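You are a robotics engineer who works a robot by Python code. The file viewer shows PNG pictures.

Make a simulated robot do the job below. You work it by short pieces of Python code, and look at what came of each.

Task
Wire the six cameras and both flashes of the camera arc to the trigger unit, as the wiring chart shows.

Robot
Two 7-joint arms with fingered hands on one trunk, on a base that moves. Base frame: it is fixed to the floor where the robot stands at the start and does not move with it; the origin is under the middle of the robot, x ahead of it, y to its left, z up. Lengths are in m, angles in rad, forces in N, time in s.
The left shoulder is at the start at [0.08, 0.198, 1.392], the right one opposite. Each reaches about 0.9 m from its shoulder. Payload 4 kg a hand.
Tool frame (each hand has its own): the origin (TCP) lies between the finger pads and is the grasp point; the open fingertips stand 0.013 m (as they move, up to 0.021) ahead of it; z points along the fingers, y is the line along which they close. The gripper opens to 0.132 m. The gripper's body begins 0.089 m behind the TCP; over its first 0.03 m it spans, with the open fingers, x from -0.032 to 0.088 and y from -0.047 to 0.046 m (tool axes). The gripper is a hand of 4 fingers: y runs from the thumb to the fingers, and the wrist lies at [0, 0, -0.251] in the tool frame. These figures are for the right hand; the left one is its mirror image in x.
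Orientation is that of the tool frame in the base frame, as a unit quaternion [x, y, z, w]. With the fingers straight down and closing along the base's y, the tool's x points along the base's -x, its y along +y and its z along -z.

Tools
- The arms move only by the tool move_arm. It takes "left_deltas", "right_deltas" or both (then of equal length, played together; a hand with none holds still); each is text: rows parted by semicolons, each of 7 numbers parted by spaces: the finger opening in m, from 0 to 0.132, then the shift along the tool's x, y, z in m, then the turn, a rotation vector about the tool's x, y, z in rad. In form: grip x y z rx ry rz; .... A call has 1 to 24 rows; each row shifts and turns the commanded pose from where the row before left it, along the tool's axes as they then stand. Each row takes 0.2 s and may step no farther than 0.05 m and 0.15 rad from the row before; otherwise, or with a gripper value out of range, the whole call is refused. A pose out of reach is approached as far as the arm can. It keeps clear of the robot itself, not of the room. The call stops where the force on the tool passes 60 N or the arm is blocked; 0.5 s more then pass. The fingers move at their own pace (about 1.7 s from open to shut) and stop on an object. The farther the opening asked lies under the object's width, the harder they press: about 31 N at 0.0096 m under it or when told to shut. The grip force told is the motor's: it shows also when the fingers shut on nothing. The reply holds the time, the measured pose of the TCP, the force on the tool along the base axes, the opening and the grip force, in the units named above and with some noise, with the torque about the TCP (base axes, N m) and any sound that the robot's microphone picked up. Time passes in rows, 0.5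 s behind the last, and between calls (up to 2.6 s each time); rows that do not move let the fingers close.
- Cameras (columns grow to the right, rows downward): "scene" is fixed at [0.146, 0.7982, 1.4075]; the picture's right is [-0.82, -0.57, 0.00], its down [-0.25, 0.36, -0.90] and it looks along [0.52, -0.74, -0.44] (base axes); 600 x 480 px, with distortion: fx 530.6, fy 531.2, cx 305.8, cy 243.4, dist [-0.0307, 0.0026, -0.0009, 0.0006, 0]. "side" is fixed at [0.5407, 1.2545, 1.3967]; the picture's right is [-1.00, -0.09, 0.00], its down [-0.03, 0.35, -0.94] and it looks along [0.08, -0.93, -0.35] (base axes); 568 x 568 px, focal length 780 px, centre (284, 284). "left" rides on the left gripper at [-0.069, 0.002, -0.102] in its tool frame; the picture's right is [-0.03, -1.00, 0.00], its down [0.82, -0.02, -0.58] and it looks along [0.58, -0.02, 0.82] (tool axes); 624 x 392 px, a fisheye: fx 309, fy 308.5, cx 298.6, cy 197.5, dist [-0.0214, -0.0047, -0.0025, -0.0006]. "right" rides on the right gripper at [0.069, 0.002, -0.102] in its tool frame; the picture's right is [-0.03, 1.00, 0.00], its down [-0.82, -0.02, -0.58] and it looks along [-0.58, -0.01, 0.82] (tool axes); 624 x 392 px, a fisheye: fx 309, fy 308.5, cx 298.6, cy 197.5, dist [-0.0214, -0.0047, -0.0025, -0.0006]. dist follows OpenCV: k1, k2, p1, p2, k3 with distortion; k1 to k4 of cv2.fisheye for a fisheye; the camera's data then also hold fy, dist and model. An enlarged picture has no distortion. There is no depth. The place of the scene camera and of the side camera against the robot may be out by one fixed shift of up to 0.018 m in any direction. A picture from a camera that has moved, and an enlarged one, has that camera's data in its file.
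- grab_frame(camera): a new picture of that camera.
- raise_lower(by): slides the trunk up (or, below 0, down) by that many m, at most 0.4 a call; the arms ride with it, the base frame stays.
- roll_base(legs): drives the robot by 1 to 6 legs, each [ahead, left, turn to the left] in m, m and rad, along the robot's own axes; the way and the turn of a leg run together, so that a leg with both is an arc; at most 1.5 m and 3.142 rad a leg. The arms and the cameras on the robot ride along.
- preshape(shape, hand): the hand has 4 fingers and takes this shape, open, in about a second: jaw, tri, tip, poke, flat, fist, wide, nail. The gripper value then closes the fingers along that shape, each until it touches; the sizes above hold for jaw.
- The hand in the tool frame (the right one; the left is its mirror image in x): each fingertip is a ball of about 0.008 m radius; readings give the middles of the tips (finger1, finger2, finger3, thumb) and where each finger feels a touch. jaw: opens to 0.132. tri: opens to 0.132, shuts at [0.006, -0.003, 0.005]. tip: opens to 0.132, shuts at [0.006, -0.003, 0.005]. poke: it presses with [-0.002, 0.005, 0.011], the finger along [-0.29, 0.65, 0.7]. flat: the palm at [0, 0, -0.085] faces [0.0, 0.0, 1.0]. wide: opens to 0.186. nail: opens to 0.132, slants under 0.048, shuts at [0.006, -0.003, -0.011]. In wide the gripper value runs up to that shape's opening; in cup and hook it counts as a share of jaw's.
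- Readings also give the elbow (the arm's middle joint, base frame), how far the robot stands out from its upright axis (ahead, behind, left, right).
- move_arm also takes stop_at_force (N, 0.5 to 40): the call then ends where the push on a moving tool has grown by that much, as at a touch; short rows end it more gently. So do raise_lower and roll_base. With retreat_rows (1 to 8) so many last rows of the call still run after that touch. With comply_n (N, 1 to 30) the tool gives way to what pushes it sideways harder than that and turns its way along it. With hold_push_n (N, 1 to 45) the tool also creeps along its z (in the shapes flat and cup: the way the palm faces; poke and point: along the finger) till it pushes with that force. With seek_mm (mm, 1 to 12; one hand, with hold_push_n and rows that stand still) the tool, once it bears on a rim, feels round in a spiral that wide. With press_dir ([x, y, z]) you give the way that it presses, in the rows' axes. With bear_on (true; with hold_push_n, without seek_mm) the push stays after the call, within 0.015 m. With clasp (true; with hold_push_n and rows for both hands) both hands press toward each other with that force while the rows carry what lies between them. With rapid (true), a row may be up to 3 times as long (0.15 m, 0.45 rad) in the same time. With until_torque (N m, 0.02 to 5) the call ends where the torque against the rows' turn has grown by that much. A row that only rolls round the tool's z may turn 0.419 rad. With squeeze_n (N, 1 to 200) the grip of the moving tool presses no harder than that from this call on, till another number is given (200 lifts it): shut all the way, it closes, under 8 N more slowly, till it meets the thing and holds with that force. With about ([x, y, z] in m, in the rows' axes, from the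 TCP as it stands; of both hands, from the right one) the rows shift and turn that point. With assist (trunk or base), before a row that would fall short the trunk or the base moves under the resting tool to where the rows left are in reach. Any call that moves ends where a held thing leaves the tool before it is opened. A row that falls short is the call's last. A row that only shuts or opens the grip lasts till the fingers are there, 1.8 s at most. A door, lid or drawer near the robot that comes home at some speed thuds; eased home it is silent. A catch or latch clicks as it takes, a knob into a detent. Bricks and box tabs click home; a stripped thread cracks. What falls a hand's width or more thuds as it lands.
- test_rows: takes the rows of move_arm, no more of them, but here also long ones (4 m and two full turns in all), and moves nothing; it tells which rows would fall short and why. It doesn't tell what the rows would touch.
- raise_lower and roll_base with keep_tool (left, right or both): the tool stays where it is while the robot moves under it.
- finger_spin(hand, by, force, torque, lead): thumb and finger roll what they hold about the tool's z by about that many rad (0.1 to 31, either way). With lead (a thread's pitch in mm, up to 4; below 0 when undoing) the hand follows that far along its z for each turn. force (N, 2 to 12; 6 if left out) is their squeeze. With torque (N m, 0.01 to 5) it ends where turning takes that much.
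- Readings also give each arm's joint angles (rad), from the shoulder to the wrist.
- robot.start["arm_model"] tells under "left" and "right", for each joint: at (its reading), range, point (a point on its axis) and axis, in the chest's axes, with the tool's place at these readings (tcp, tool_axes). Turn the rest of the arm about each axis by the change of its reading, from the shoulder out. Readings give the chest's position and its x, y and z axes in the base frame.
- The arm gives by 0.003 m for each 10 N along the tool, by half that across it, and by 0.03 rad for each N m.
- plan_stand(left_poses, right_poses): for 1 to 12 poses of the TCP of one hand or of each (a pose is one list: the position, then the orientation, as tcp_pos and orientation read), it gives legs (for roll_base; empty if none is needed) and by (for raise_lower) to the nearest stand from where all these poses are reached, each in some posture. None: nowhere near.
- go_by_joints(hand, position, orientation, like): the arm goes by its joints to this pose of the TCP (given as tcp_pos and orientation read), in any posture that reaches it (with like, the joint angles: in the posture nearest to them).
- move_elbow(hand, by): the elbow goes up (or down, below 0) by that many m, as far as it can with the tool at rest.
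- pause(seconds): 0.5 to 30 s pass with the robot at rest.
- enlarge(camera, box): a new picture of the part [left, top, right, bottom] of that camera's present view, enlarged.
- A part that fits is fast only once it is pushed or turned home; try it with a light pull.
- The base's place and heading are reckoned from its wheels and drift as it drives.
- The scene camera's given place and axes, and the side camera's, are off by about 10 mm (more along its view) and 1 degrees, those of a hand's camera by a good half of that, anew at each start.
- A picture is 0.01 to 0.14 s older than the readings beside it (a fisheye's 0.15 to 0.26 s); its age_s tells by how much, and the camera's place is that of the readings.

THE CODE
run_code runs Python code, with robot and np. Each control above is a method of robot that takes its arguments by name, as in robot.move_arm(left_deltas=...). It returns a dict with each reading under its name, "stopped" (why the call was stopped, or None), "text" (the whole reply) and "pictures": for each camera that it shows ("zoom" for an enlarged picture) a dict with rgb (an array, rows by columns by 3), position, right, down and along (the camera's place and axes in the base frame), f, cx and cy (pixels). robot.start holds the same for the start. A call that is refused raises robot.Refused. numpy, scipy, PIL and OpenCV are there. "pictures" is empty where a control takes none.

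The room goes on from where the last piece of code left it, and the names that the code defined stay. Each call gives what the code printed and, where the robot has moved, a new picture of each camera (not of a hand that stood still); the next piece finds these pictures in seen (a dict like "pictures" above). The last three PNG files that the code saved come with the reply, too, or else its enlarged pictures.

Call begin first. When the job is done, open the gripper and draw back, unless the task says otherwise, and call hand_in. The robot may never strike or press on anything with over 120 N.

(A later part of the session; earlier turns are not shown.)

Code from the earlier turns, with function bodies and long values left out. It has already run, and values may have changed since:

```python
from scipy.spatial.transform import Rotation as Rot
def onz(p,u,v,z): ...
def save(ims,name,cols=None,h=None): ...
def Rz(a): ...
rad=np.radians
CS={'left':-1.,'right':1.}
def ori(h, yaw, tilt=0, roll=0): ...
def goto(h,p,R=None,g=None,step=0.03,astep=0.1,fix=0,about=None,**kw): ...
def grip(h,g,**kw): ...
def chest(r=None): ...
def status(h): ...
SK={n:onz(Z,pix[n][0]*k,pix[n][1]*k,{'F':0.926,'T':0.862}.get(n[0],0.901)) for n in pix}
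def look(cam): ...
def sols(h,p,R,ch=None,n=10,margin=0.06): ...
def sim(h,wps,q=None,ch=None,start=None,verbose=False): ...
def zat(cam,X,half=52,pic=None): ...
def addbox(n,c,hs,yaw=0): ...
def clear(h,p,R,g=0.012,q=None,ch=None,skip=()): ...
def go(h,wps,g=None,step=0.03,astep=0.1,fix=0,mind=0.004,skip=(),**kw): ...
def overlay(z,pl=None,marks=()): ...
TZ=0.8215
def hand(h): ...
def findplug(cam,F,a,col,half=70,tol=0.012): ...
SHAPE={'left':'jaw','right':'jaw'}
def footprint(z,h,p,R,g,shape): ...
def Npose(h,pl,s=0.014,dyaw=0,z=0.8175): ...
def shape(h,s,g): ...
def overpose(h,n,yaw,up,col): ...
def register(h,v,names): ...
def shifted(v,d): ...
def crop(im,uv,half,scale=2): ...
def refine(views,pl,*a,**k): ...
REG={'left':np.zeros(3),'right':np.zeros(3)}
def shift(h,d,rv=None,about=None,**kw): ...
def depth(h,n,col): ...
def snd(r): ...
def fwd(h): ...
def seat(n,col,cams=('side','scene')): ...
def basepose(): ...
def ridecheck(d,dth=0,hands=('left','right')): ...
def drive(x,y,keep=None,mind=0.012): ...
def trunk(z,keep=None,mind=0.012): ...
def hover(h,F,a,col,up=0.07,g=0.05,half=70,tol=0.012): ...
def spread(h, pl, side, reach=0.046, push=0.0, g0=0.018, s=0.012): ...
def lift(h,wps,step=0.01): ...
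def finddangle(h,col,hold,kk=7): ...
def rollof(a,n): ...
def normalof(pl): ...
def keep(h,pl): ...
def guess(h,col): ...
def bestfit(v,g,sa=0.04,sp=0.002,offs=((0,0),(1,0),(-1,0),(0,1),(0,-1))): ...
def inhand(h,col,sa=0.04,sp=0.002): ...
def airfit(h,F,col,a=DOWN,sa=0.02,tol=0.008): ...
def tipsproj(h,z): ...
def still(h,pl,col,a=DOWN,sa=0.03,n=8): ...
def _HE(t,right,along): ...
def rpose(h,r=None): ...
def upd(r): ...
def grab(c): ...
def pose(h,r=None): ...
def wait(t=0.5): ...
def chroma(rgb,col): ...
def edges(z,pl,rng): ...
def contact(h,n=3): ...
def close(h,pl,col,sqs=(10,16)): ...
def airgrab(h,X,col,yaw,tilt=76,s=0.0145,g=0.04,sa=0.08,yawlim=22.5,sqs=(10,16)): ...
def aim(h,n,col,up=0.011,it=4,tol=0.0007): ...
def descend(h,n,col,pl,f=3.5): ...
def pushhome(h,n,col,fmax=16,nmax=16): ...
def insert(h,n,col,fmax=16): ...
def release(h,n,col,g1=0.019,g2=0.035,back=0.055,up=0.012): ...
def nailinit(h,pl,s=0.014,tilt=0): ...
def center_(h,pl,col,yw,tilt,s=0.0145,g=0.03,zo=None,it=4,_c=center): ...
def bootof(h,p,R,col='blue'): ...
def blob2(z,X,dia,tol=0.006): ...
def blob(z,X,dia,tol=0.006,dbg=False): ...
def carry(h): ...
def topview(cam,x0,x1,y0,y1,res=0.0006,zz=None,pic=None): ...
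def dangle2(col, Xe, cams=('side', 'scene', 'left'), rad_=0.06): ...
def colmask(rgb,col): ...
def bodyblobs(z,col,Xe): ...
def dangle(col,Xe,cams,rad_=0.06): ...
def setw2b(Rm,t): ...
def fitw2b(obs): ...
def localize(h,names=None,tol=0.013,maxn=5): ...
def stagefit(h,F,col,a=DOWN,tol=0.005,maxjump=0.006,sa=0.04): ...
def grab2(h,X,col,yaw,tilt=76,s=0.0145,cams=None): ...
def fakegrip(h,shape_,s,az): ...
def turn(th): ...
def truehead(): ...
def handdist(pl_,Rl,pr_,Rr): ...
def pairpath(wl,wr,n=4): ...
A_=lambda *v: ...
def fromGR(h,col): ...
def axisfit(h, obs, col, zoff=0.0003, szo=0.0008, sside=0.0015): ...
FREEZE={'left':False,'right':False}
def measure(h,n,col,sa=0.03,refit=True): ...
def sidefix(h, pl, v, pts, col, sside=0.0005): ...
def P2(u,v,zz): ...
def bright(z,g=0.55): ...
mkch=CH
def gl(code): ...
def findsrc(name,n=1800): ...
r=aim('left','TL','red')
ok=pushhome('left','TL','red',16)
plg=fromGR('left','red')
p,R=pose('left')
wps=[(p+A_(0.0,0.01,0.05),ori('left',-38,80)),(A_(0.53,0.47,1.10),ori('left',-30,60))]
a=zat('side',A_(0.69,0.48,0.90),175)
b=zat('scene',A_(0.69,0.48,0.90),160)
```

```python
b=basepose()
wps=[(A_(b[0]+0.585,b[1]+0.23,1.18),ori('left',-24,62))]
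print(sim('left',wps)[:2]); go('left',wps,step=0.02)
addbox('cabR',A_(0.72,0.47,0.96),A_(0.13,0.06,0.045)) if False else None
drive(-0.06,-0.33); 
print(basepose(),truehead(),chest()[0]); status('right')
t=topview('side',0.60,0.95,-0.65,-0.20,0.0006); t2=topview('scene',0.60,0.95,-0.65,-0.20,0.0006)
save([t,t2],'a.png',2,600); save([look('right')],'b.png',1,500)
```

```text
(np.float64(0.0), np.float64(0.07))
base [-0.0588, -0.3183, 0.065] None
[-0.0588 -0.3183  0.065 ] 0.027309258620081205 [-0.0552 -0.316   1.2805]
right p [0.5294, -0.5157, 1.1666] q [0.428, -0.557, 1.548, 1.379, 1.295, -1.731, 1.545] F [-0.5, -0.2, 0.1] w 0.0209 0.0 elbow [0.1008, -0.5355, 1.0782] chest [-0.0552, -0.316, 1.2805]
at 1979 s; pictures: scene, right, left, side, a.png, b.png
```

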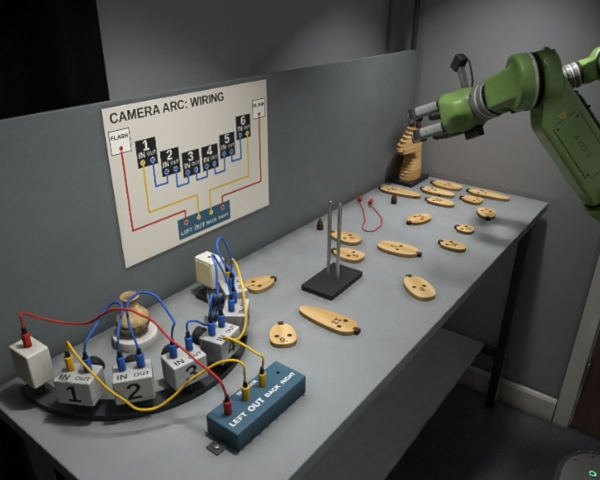

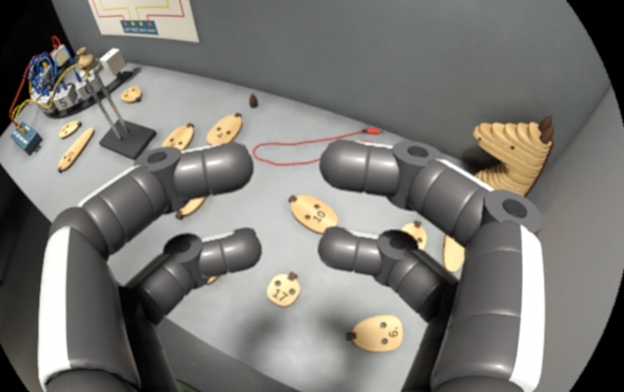

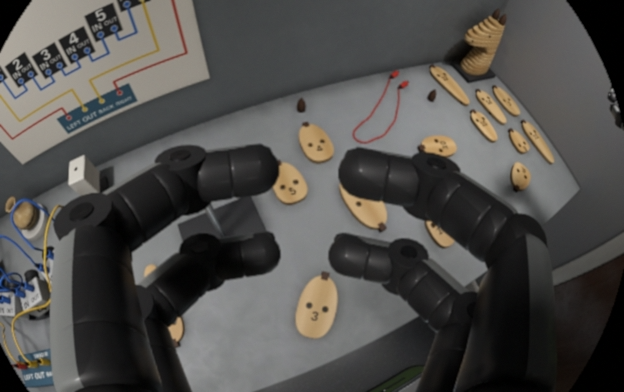

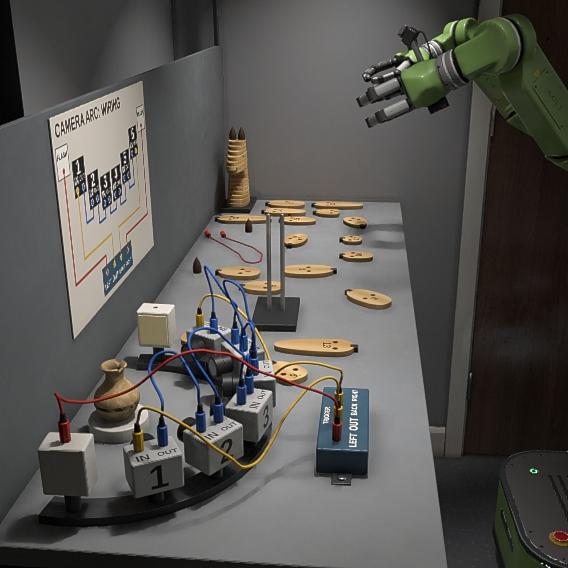

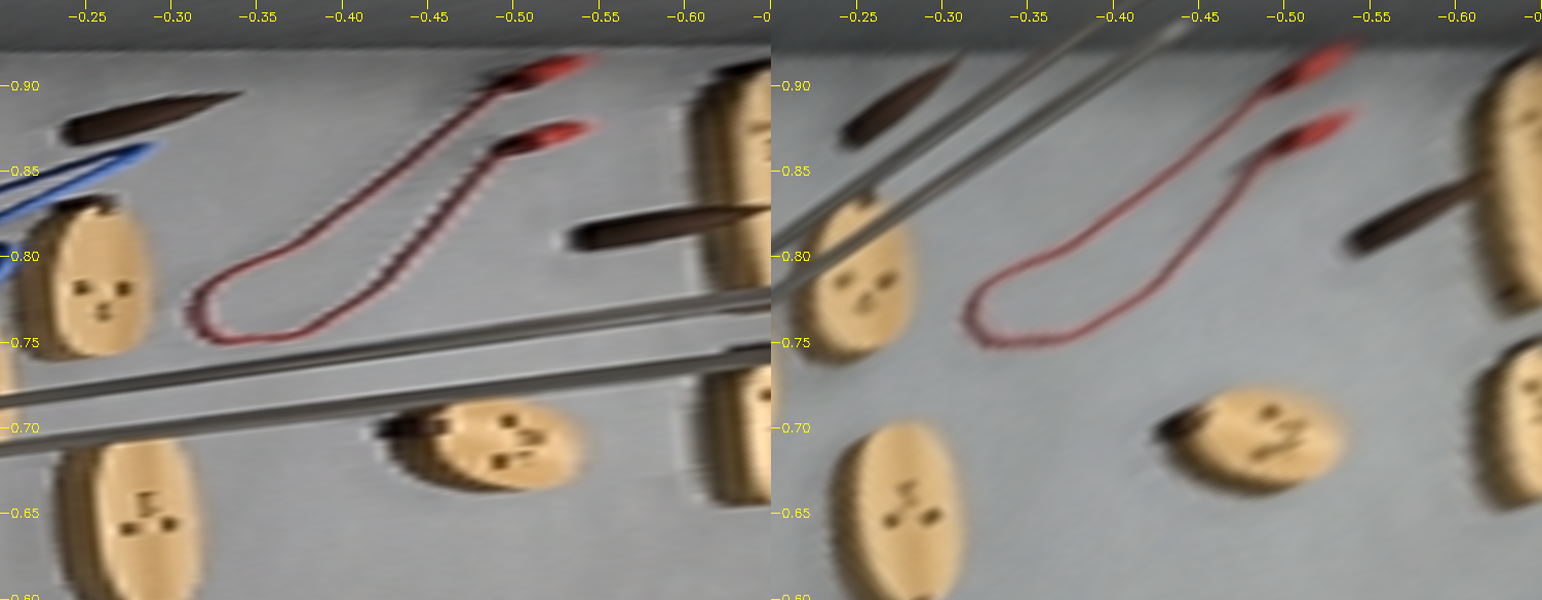

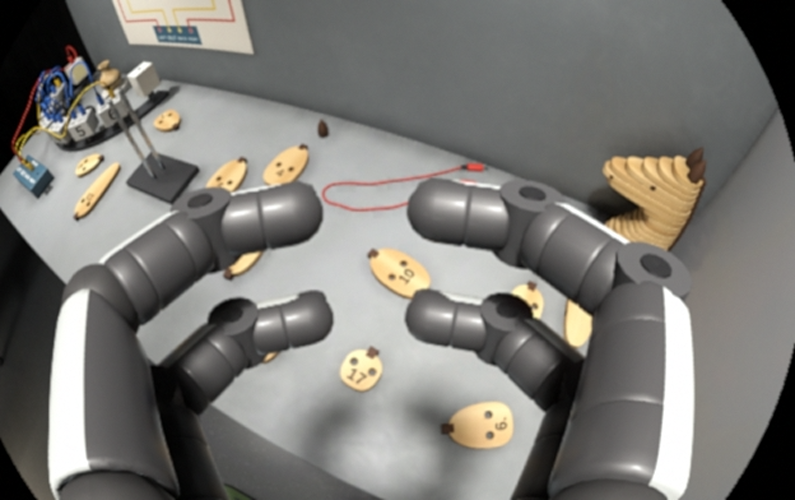

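```python
print(localize('left',['FR','TR'],tol=0.03)); print(truehead())
zs=[overlay(zat('left',SK[n],30),None,[SK[n]]) for n in ['FR','TR']]+[overlay(zat('right',SK[n],30),None,[SK[n]]) for n in ['FR','TR']]
save(zs,'a.png',4,400)
findsrc('clear')
print(sorted(gl(clear.__code__)))
```

```text
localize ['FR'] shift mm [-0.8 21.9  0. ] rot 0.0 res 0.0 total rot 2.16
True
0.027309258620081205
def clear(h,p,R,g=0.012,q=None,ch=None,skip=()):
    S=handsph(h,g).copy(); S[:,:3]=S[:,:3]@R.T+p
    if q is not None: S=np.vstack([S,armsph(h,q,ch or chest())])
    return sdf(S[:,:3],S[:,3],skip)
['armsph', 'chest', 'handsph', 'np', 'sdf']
at 1979 s; pictures: a.png
```

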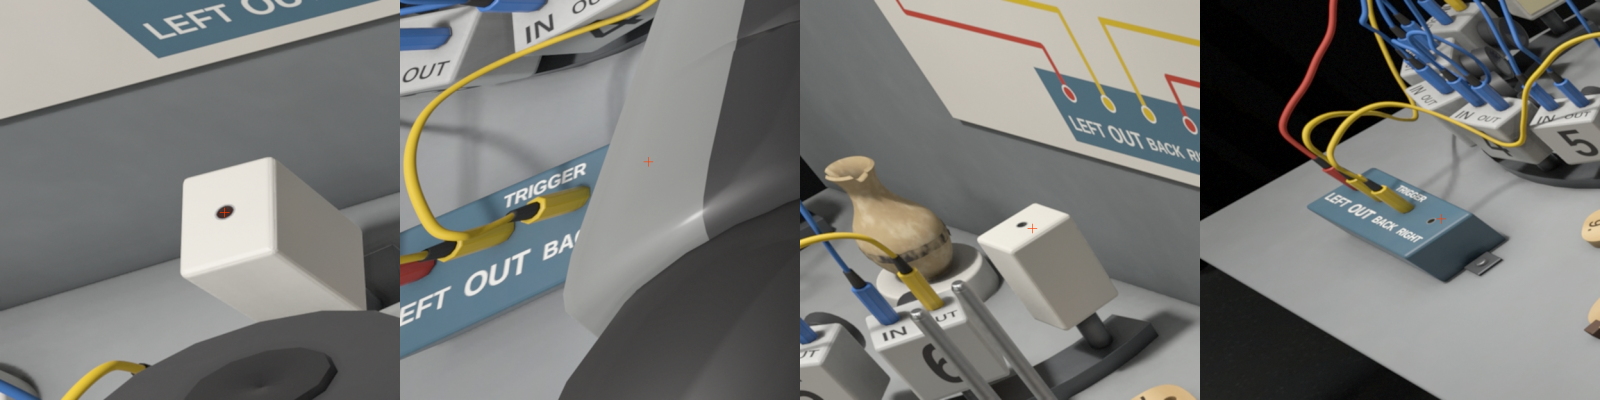

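```python
turn(-0.025)
print(basepose(),truehead())
drive(0.10,-0.32)
wps=[(A_(0.74,-0.50,1.10),ori('right',30,30))]
print(sim('right',wps)[:2]); go('right',wps,step=0.02); wait(0.5)
print(basepose()); status('left')
t=topview('right',0.66,0.98,-0.65,-0.20,0.0005); t2=topview('side',0.66,0.98,-0.65,-0.20,0.0005)
save([t,t2],'a.png',2,640)
findsrc('handsph')
```

```text
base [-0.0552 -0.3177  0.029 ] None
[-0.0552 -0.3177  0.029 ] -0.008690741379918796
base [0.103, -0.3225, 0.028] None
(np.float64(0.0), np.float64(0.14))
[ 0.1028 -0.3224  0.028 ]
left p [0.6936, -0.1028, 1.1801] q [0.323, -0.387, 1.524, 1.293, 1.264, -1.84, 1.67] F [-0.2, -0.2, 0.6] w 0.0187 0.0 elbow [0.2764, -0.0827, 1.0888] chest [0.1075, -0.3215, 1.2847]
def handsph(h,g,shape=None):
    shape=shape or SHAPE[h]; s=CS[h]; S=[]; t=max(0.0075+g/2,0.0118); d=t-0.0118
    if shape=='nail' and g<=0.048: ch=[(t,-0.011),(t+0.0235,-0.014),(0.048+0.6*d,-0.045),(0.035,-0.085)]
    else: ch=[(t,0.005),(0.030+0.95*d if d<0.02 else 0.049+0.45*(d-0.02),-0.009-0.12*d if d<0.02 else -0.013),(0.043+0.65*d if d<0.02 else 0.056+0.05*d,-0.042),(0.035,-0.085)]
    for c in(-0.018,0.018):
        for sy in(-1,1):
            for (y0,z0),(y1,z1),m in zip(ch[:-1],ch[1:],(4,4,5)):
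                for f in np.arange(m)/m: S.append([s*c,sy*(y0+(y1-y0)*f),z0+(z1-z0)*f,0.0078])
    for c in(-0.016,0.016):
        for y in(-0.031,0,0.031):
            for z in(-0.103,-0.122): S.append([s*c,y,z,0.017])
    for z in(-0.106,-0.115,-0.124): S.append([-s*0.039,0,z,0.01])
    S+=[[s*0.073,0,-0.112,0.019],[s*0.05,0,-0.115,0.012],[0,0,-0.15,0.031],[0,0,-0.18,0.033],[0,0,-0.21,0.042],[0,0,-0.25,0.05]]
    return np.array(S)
at 1984 s; pictures: scene, right, left, side, a.png
```

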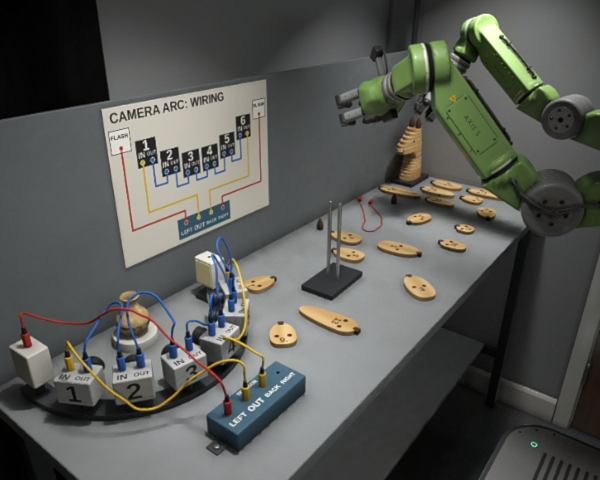

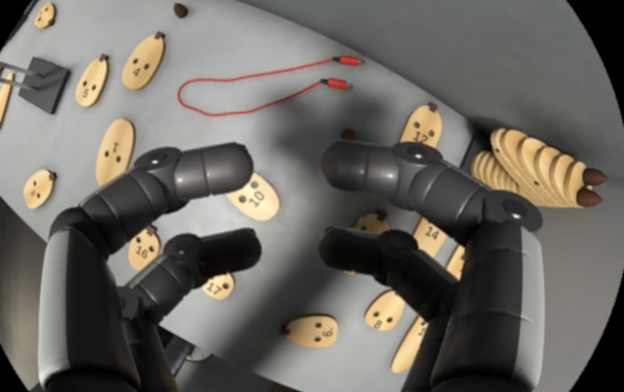

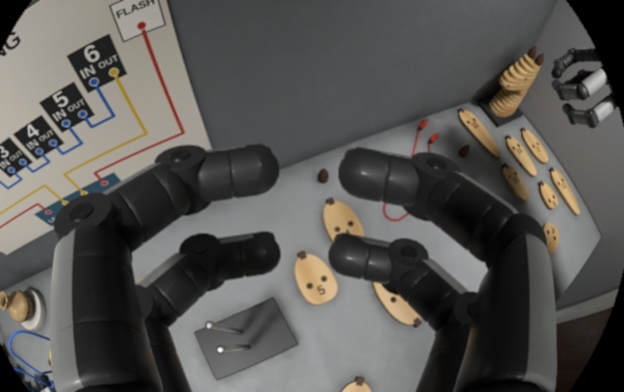

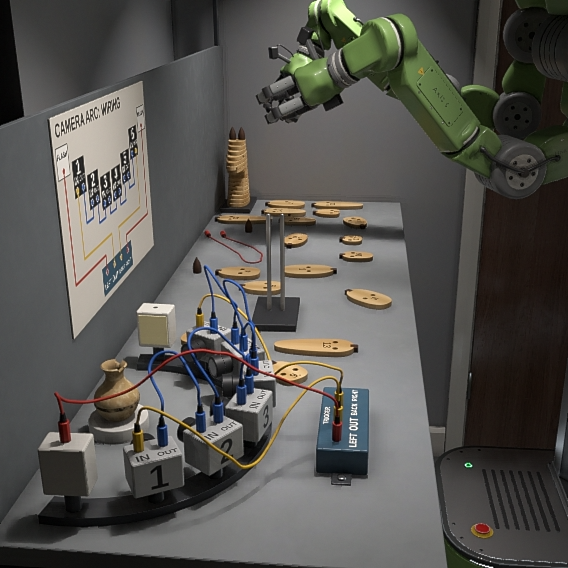

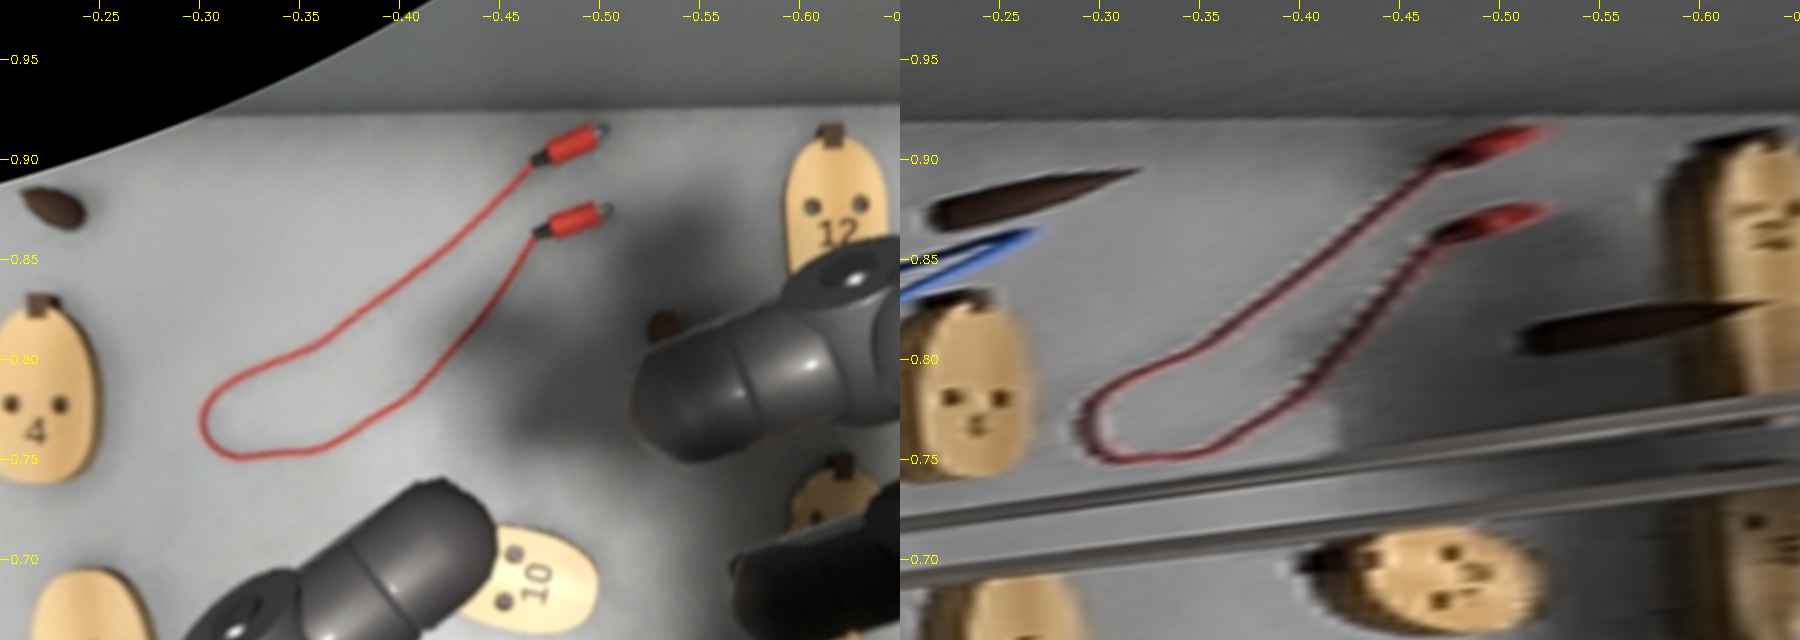

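```python
shape('right','jaw',0.005)
pl=findplug('right',A_(0.873,-0.499,0.827),A_(0.29,-0.957,0),'red',half=40); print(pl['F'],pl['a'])
findsrc('sdf'); findsrc('ori'); findsrc('addbox')
pinJ=A_(-CS['right']*0.018,0,0.005)
for yaw in (85,90,95):
  for lean in (0,4):
    R=Rot.from_rotvec([0,-rad(lean),0]).as_matrix()@ori('right',yaw,12)
    c=pl['F']-pl['a']*0.014; c[2]=TZ+0.011; pg=c-R@pinJ
    for (bx,by,cz) in [(0.15,-0.33,1.25)]:
        ch=mkch(bx,by,cz); s=sols('right',pg,R,ch=ch)
        print(yaw,lean,pg.round(3),[(q.round(2),clear('right',pg,R,0.005,q=q,ch=ch,skip=('table',))) for q in s[:2]])
save([overlay(pl['z'],pl)],'a.png',1,400)
```

```text
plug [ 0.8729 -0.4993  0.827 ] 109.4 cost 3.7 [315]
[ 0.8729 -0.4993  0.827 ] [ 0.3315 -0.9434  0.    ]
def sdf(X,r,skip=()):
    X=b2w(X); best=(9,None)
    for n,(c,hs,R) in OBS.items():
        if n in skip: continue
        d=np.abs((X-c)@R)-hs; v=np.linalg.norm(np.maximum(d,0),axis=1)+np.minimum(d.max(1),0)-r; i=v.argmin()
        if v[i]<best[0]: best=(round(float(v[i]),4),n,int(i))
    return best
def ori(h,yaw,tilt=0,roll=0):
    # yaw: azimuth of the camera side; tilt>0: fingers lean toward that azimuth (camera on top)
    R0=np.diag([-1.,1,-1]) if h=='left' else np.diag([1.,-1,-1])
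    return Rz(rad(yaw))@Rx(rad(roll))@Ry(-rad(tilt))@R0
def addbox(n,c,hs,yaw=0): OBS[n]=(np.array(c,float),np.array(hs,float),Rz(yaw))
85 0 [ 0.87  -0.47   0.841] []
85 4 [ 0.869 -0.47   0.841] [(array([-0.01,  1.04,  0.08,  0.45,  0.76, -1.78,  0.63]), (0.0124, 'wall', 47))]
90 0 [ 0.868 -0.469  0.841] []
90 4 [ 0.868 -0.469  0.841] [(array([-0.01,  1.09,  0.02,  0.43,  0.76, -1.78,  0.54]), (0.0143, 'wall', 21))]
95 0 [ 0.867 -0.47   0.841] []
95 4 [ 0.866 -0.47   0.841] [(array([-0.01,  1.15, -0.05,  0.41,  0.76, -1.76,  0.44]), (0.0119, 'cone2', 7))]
at 1988 s; pictures: scene, right, side, a.png
```

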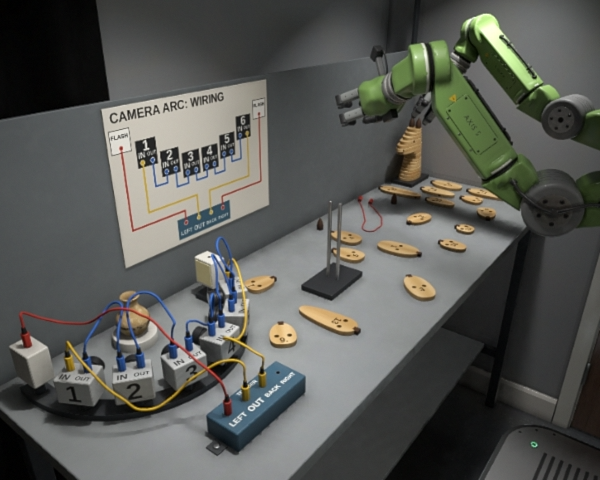

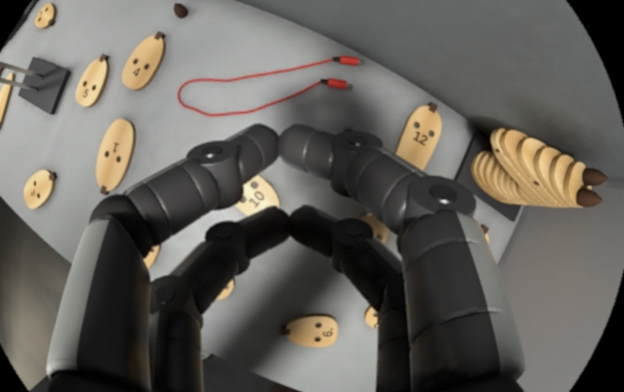

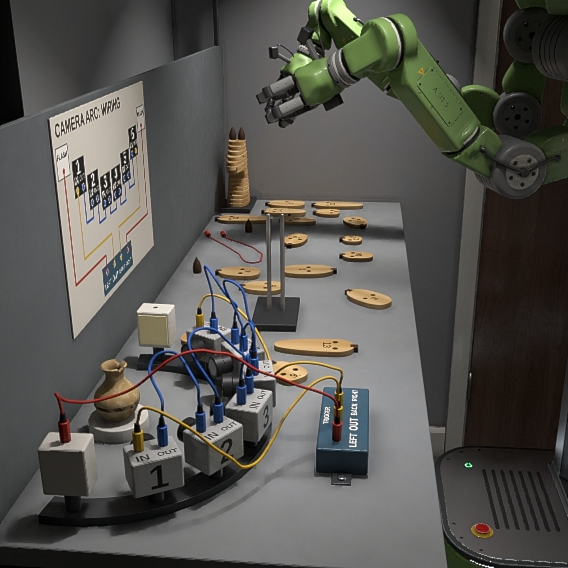

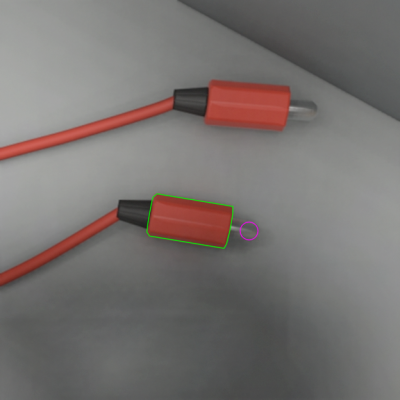

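```python
b=basepose()
wps=[(A_(b[0]+0.575,b[1]+0.22,1.26),ori('left',-24,66))]
print(sim('left',wps)[:2]); go('left',wps,step=0.02)
trunk(1.22); drive(0.155,-0.325,keep='right'); print(basepose(),chest()[0])
def Rl(yaw,tilt,lean): return Rot.from_rotvec([0,-rad(lean),0]).as_matrix()@ori('right',yaw,tilt)
R=Rl(90,12,5); c=pl['F']-pl['a']*0.014; c[2]=TZ+0.011; pg=c-R@pinJ
wps=[(A_(0.80,-0.47,1.0),Rl(70,15,5)),(pg+A_(-0.012,-0.02,0.07),R)]
print(sim('right',wps+[(pg,R)],verbose=True)[:2])
go('right',wps,step=0.02); wait(0.5)
pl=findplug('right',pl['F'],pl['a'],'red',half=70)
t=topview('right',0.76,0.96,-0.58,-0.38,0.0003)
save([overlay(pl['z'],pl),t,zat('side',A_(0.87,-0.48,0.97),75)],'a.png',3,600)
```

```text
(np.float64(0.0), np.float64(0.09))
chest [0.1062, -0.3203, 1.2213] None
base [0.1566, -0.3218, 0.025] None
[ 0.1566 -0.3218  0.025 ] [ 0.1608 -0.3232  1.221 ]
   0.0 [ 0.05  0.42  1.22  0.47  1.24 -2.49  1.4 ]
   0.0 [ 0.07  0.77  0.61  0.48  1.01 -2.22  0.79]
   0.0 [ 0.03  0.85  0.33  0.52  0.86 -1.98  0.65]
(np.float64(0.0), np.float64(0.18))
plug [ 0.8702 -0.5031  0.827 ] 100.4 cost 25.8 [122]
at 1996 s; pictures: scene, right, left, side, a.png
```

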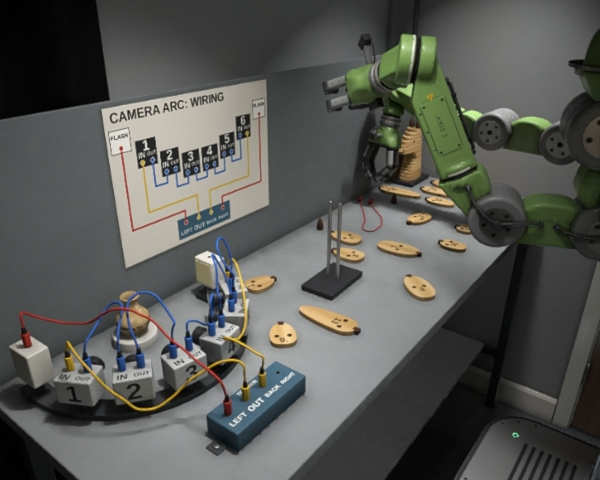

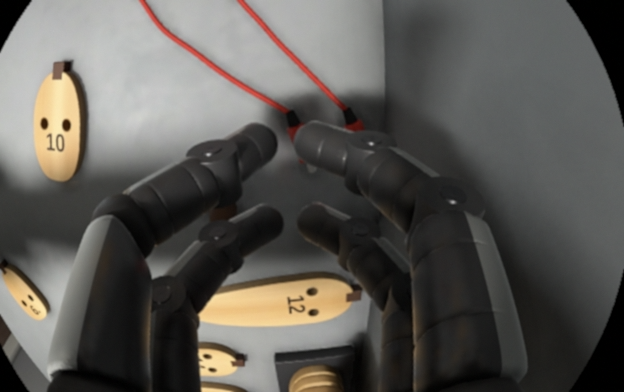

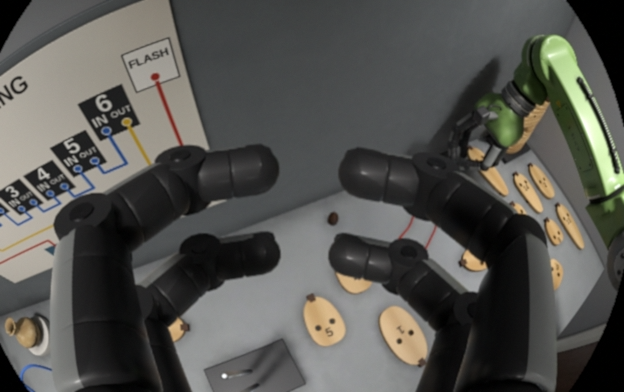

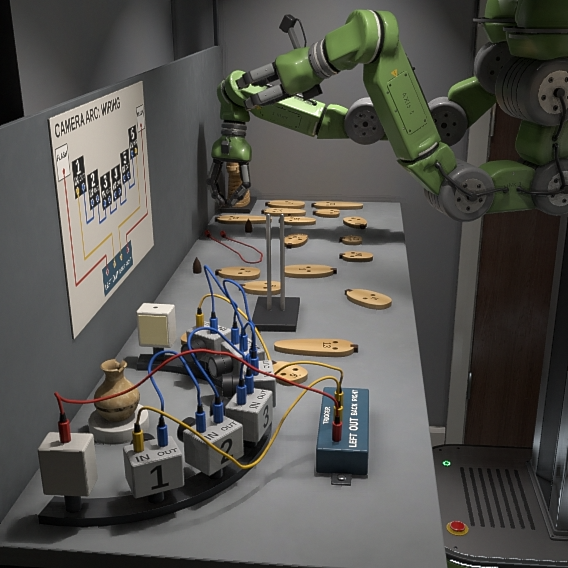

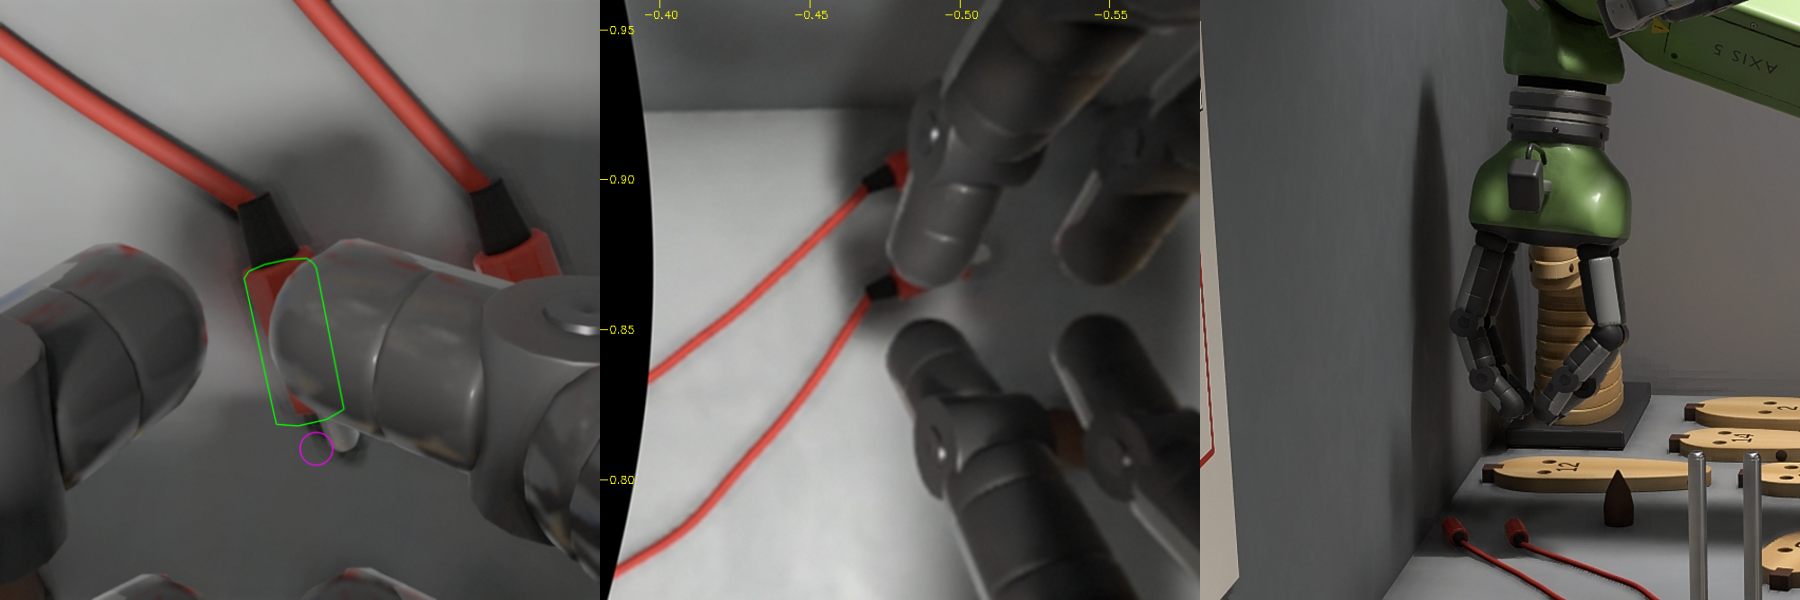

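```python
Fq=A_(0.872,-0.501,0.827); aq=A_(0.31,-0.95,0); aq/=np.linalg.norm(aq)
R=Rl(90,12,5); c=Fq-aq*0.013; c[2]=TZ+0.011; pg=c-R@pinJ
go('right',[(pg+[0,0,0.035],R),(pg+[0,0,0.011],R)],g=0.005,step=0.01,fix=2,mind=-0.003,stop_at_force=4); grip('right',0.005)
goto('right',pg-[0,0,0.003],R,step=0.001,stop_at_force=1.8); hand('right'); print(pose('right')[0]-pg)
p0,R0=pose('right'); c0=p0+R0@pinJ
R1=Rz(rad(8))@R0; c1=c0+[-0.022,0.012,0]
goto('right',c1-R1@pinJ,R1,step=0.004,astep=0.04,about=pinJ); hand('right')
save([look('right'),zat('side',A_(0.85,-0.48,0.86),50)],'a.png',2,560)
```

```text
STOPPED stopped in row 13 (right hand): the force on the tool changed by as much as was asked; the commanded pose now lies on the row's line, as far along as the tool got
off target right [0.0057 0.0026]
right w 0.0051 f 0.2 tips [[-0.0177, 0.0114, 0.0051], [-0.018, -0.01, 0.0046]] touch [None, [-0.021, 0.0062, 0.01], None, None] F [-0.9, 0.6, 0.6]
[-0.0001 -0.0005  0.0027]
right w 0.0056 f 0.0 tips [[-0.0177, 0.0114, 0.0051], [-0.018, -0.0109, 0.005]] touch None F [0.0, -0.8, 0.4]
at 2007 s; pictures: scene, right, side, a.png
```

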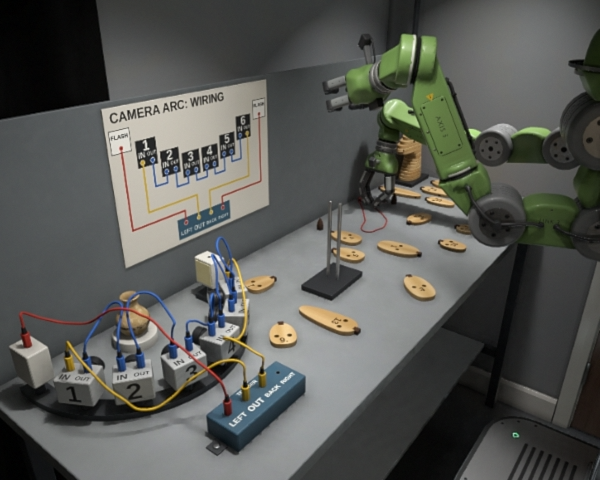

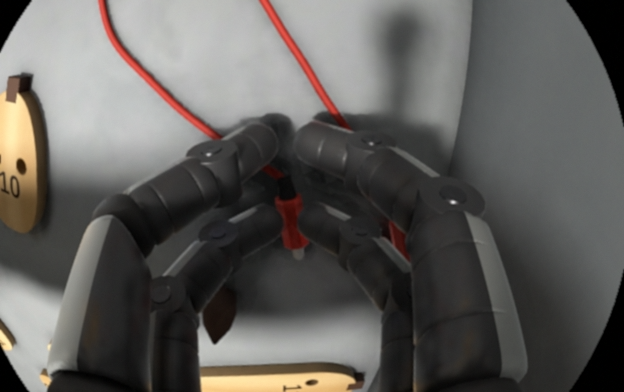

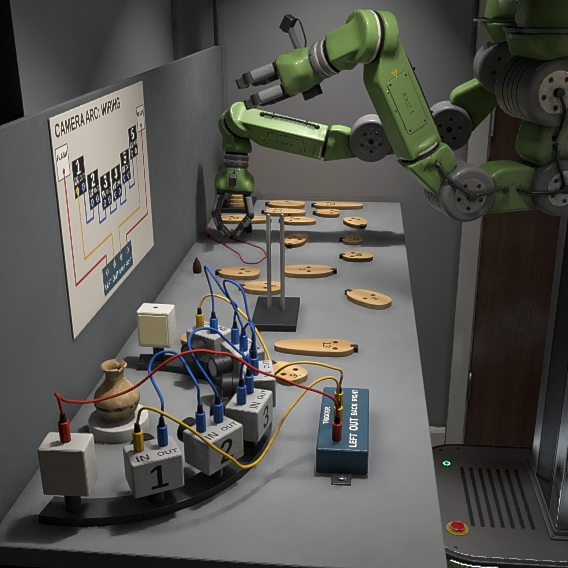

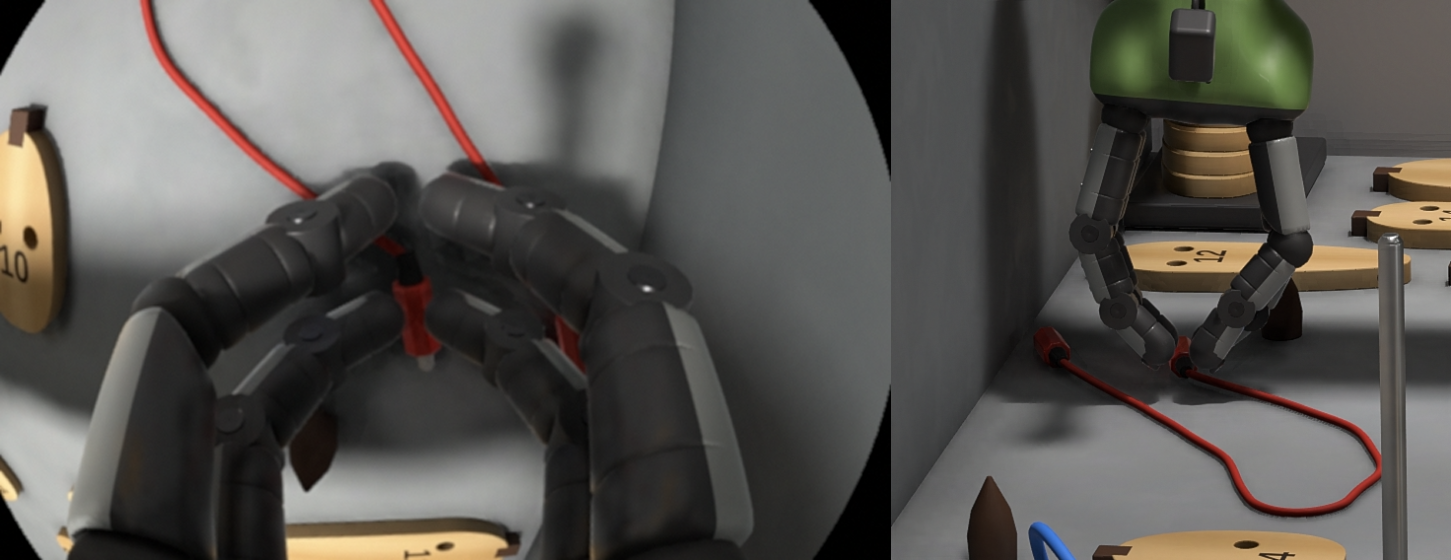

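```python
p0,R0=pose('right'); c0=p0+R0@pinJ; print(c0)
R1=ori('right',102,12); c1=c0+[-0.006,0.006,0]
goto('right',c1-R1@pinJ,R1,step=0.004,astep=0.04,about=pinJ); hand('right')
goto('right',pose('right')[0]-[0,0,0.004],R1,step=0.001,stop_at_force=2.0); hand('right')
p0,R0=pose('right'); c0=p0+R0@pinJ; print(c0)
R1=Rz(rad(28))@R0; c1=c0+[-0.022,0.014,0]
print(clear('right',c1-R1@pinJ,R1,0.005,skip=('table',)))
goto('right',c1-R1@pinJ,R1,step=0.004,astep=0.04,about=pinJ); hand('right')
save([look('right'),zat('side',A_(0.83,-0.46,0.86),55)],'a.png',2,560)
```

```text
[ 0.8473 -0.476   0.8337]
right w 0.005 f 0.1 tips [[-0.0182, 0.0101, 0.0059], [-0.018, -0.0109, 0.005]] touch None F [-0.1, 1.1, 0.1]
STOPPED stopped in row 5 (right hand): the force on the tool changed by as much as was asked; the commanded pose now lies on the row's line, as far along as the tool got
right w 0.0056 f 0.0 tips [[-0.0183, 0.0115, 0.0051], [-0.018, -0.0109, 0.005]] touch [None, [-0.0201, 0.0052, 0.0105], [-0.0191, -0.0062, 0.0103], None] F [0.9, -0.1, 1.1]
[ 0.8403 -0.4693  0.8329]
(0.0263, 'cone2', 7)
right w 0.0055 f 0.0 tips [[-0.0183, 0.0115, 0.0051], [-0.018, -0.0098, 0.0059]] touch None F [0.7, 0.4, -0.5]
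at 2012 s; pictures: scene, right, side, a.png
```

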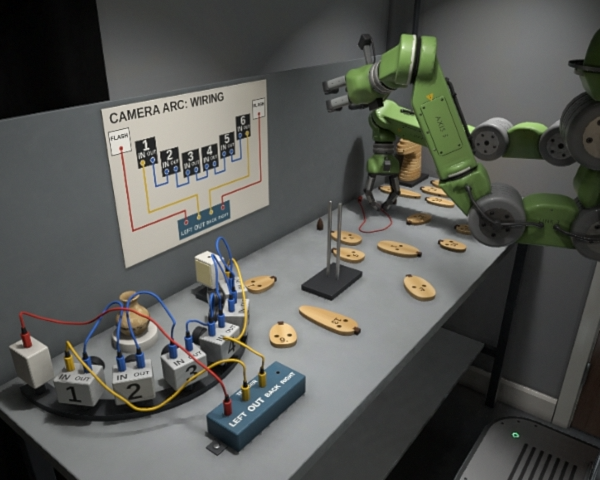

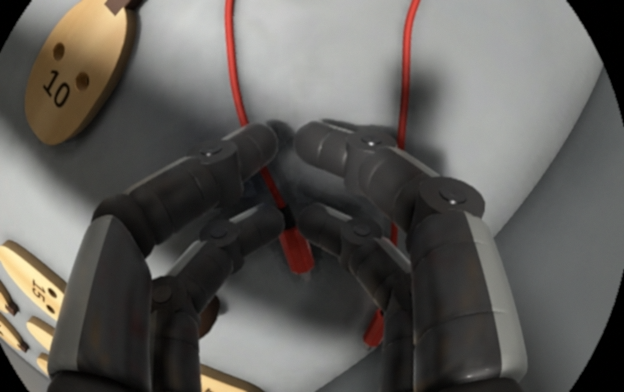

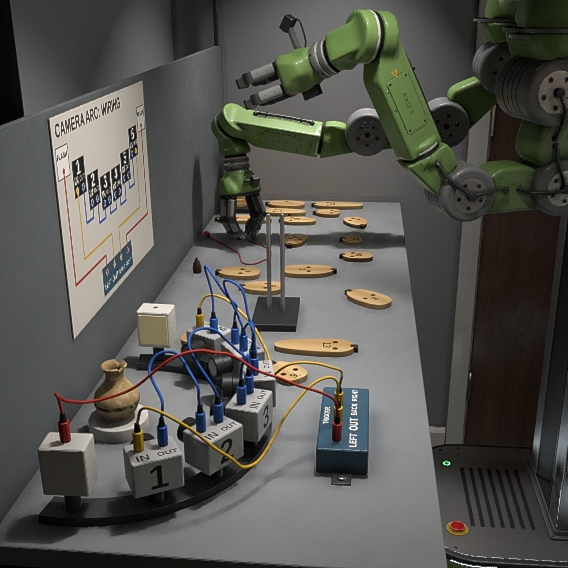

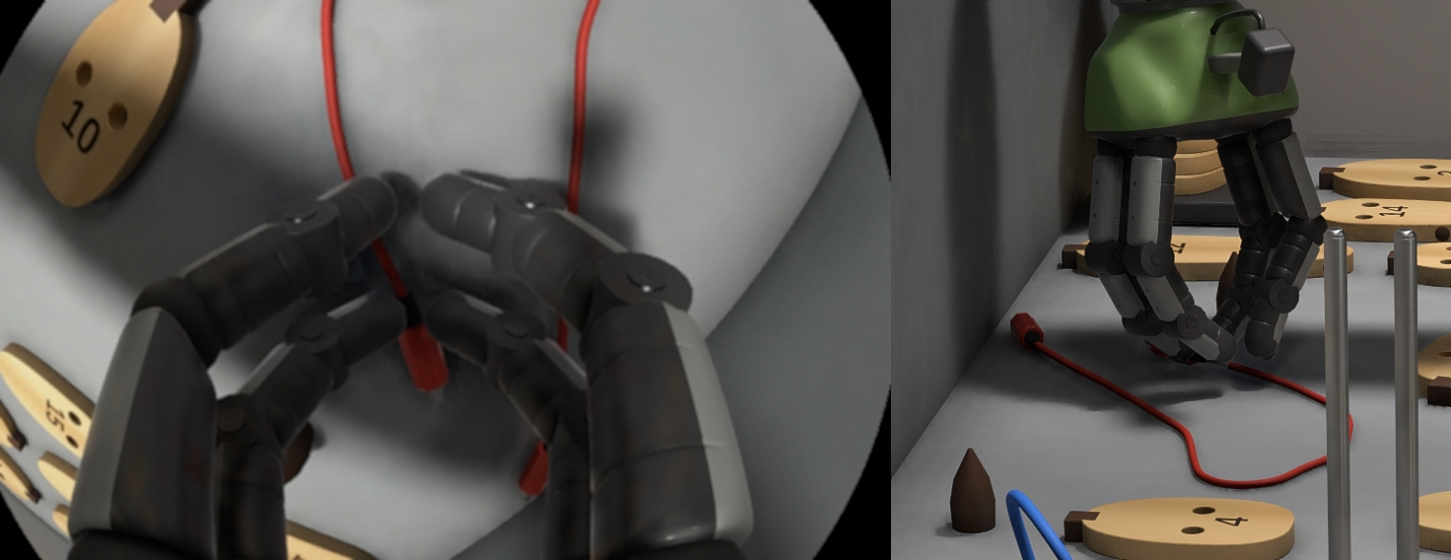

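```python
z_=look('right'); Ff=onz(z_,302,267,0.827); Rr=onz(z_,291,232,0.827); aa=(Ff-Rr)/np.linalg.norm(Ff-Rr); print(Ff,aa,np.linalg.norm(Ff-Rr))
grip('right',0.014); goto('right',pose('right')[0]+[0,0,0.03],pose('right')[1],step=0.01)
pl=hover('right',Ff,aa,'red',up=0.08,g=0.03); print(pl['F'],pl['a'])
t=topview('right',0.70,0.94,-0.58,-0.34,0.0004)
save([overlay(pl['z'],pl),footprint(zat('right',pl['F'],150),'right',*Npose('right',pl,0.015),0.021,'nail'),t],'a.png',3,600)
p_,R_=Npose('right',pl,0.015); SHAPE['right']='nail'; print(clear('right',p_,R_,0.021,skip=('table',))); SHAPE['right']='jaw'
```

```text
[ 0.8412 -0.477   0.827 ] [ 0.7994 -0.6009  0.    ] 0.02053821664965567
plug [ 0.8423 -0.4768  0.827 ] 142.5 cost 5.3 [362]
[ 0.8423 -0.4768  0.827 ] [ 0.7937 -0.6083  0.    ]
(0.0033, 'cone2', 8)
at 2016 s; pictures: scene, right, side, a.png
```

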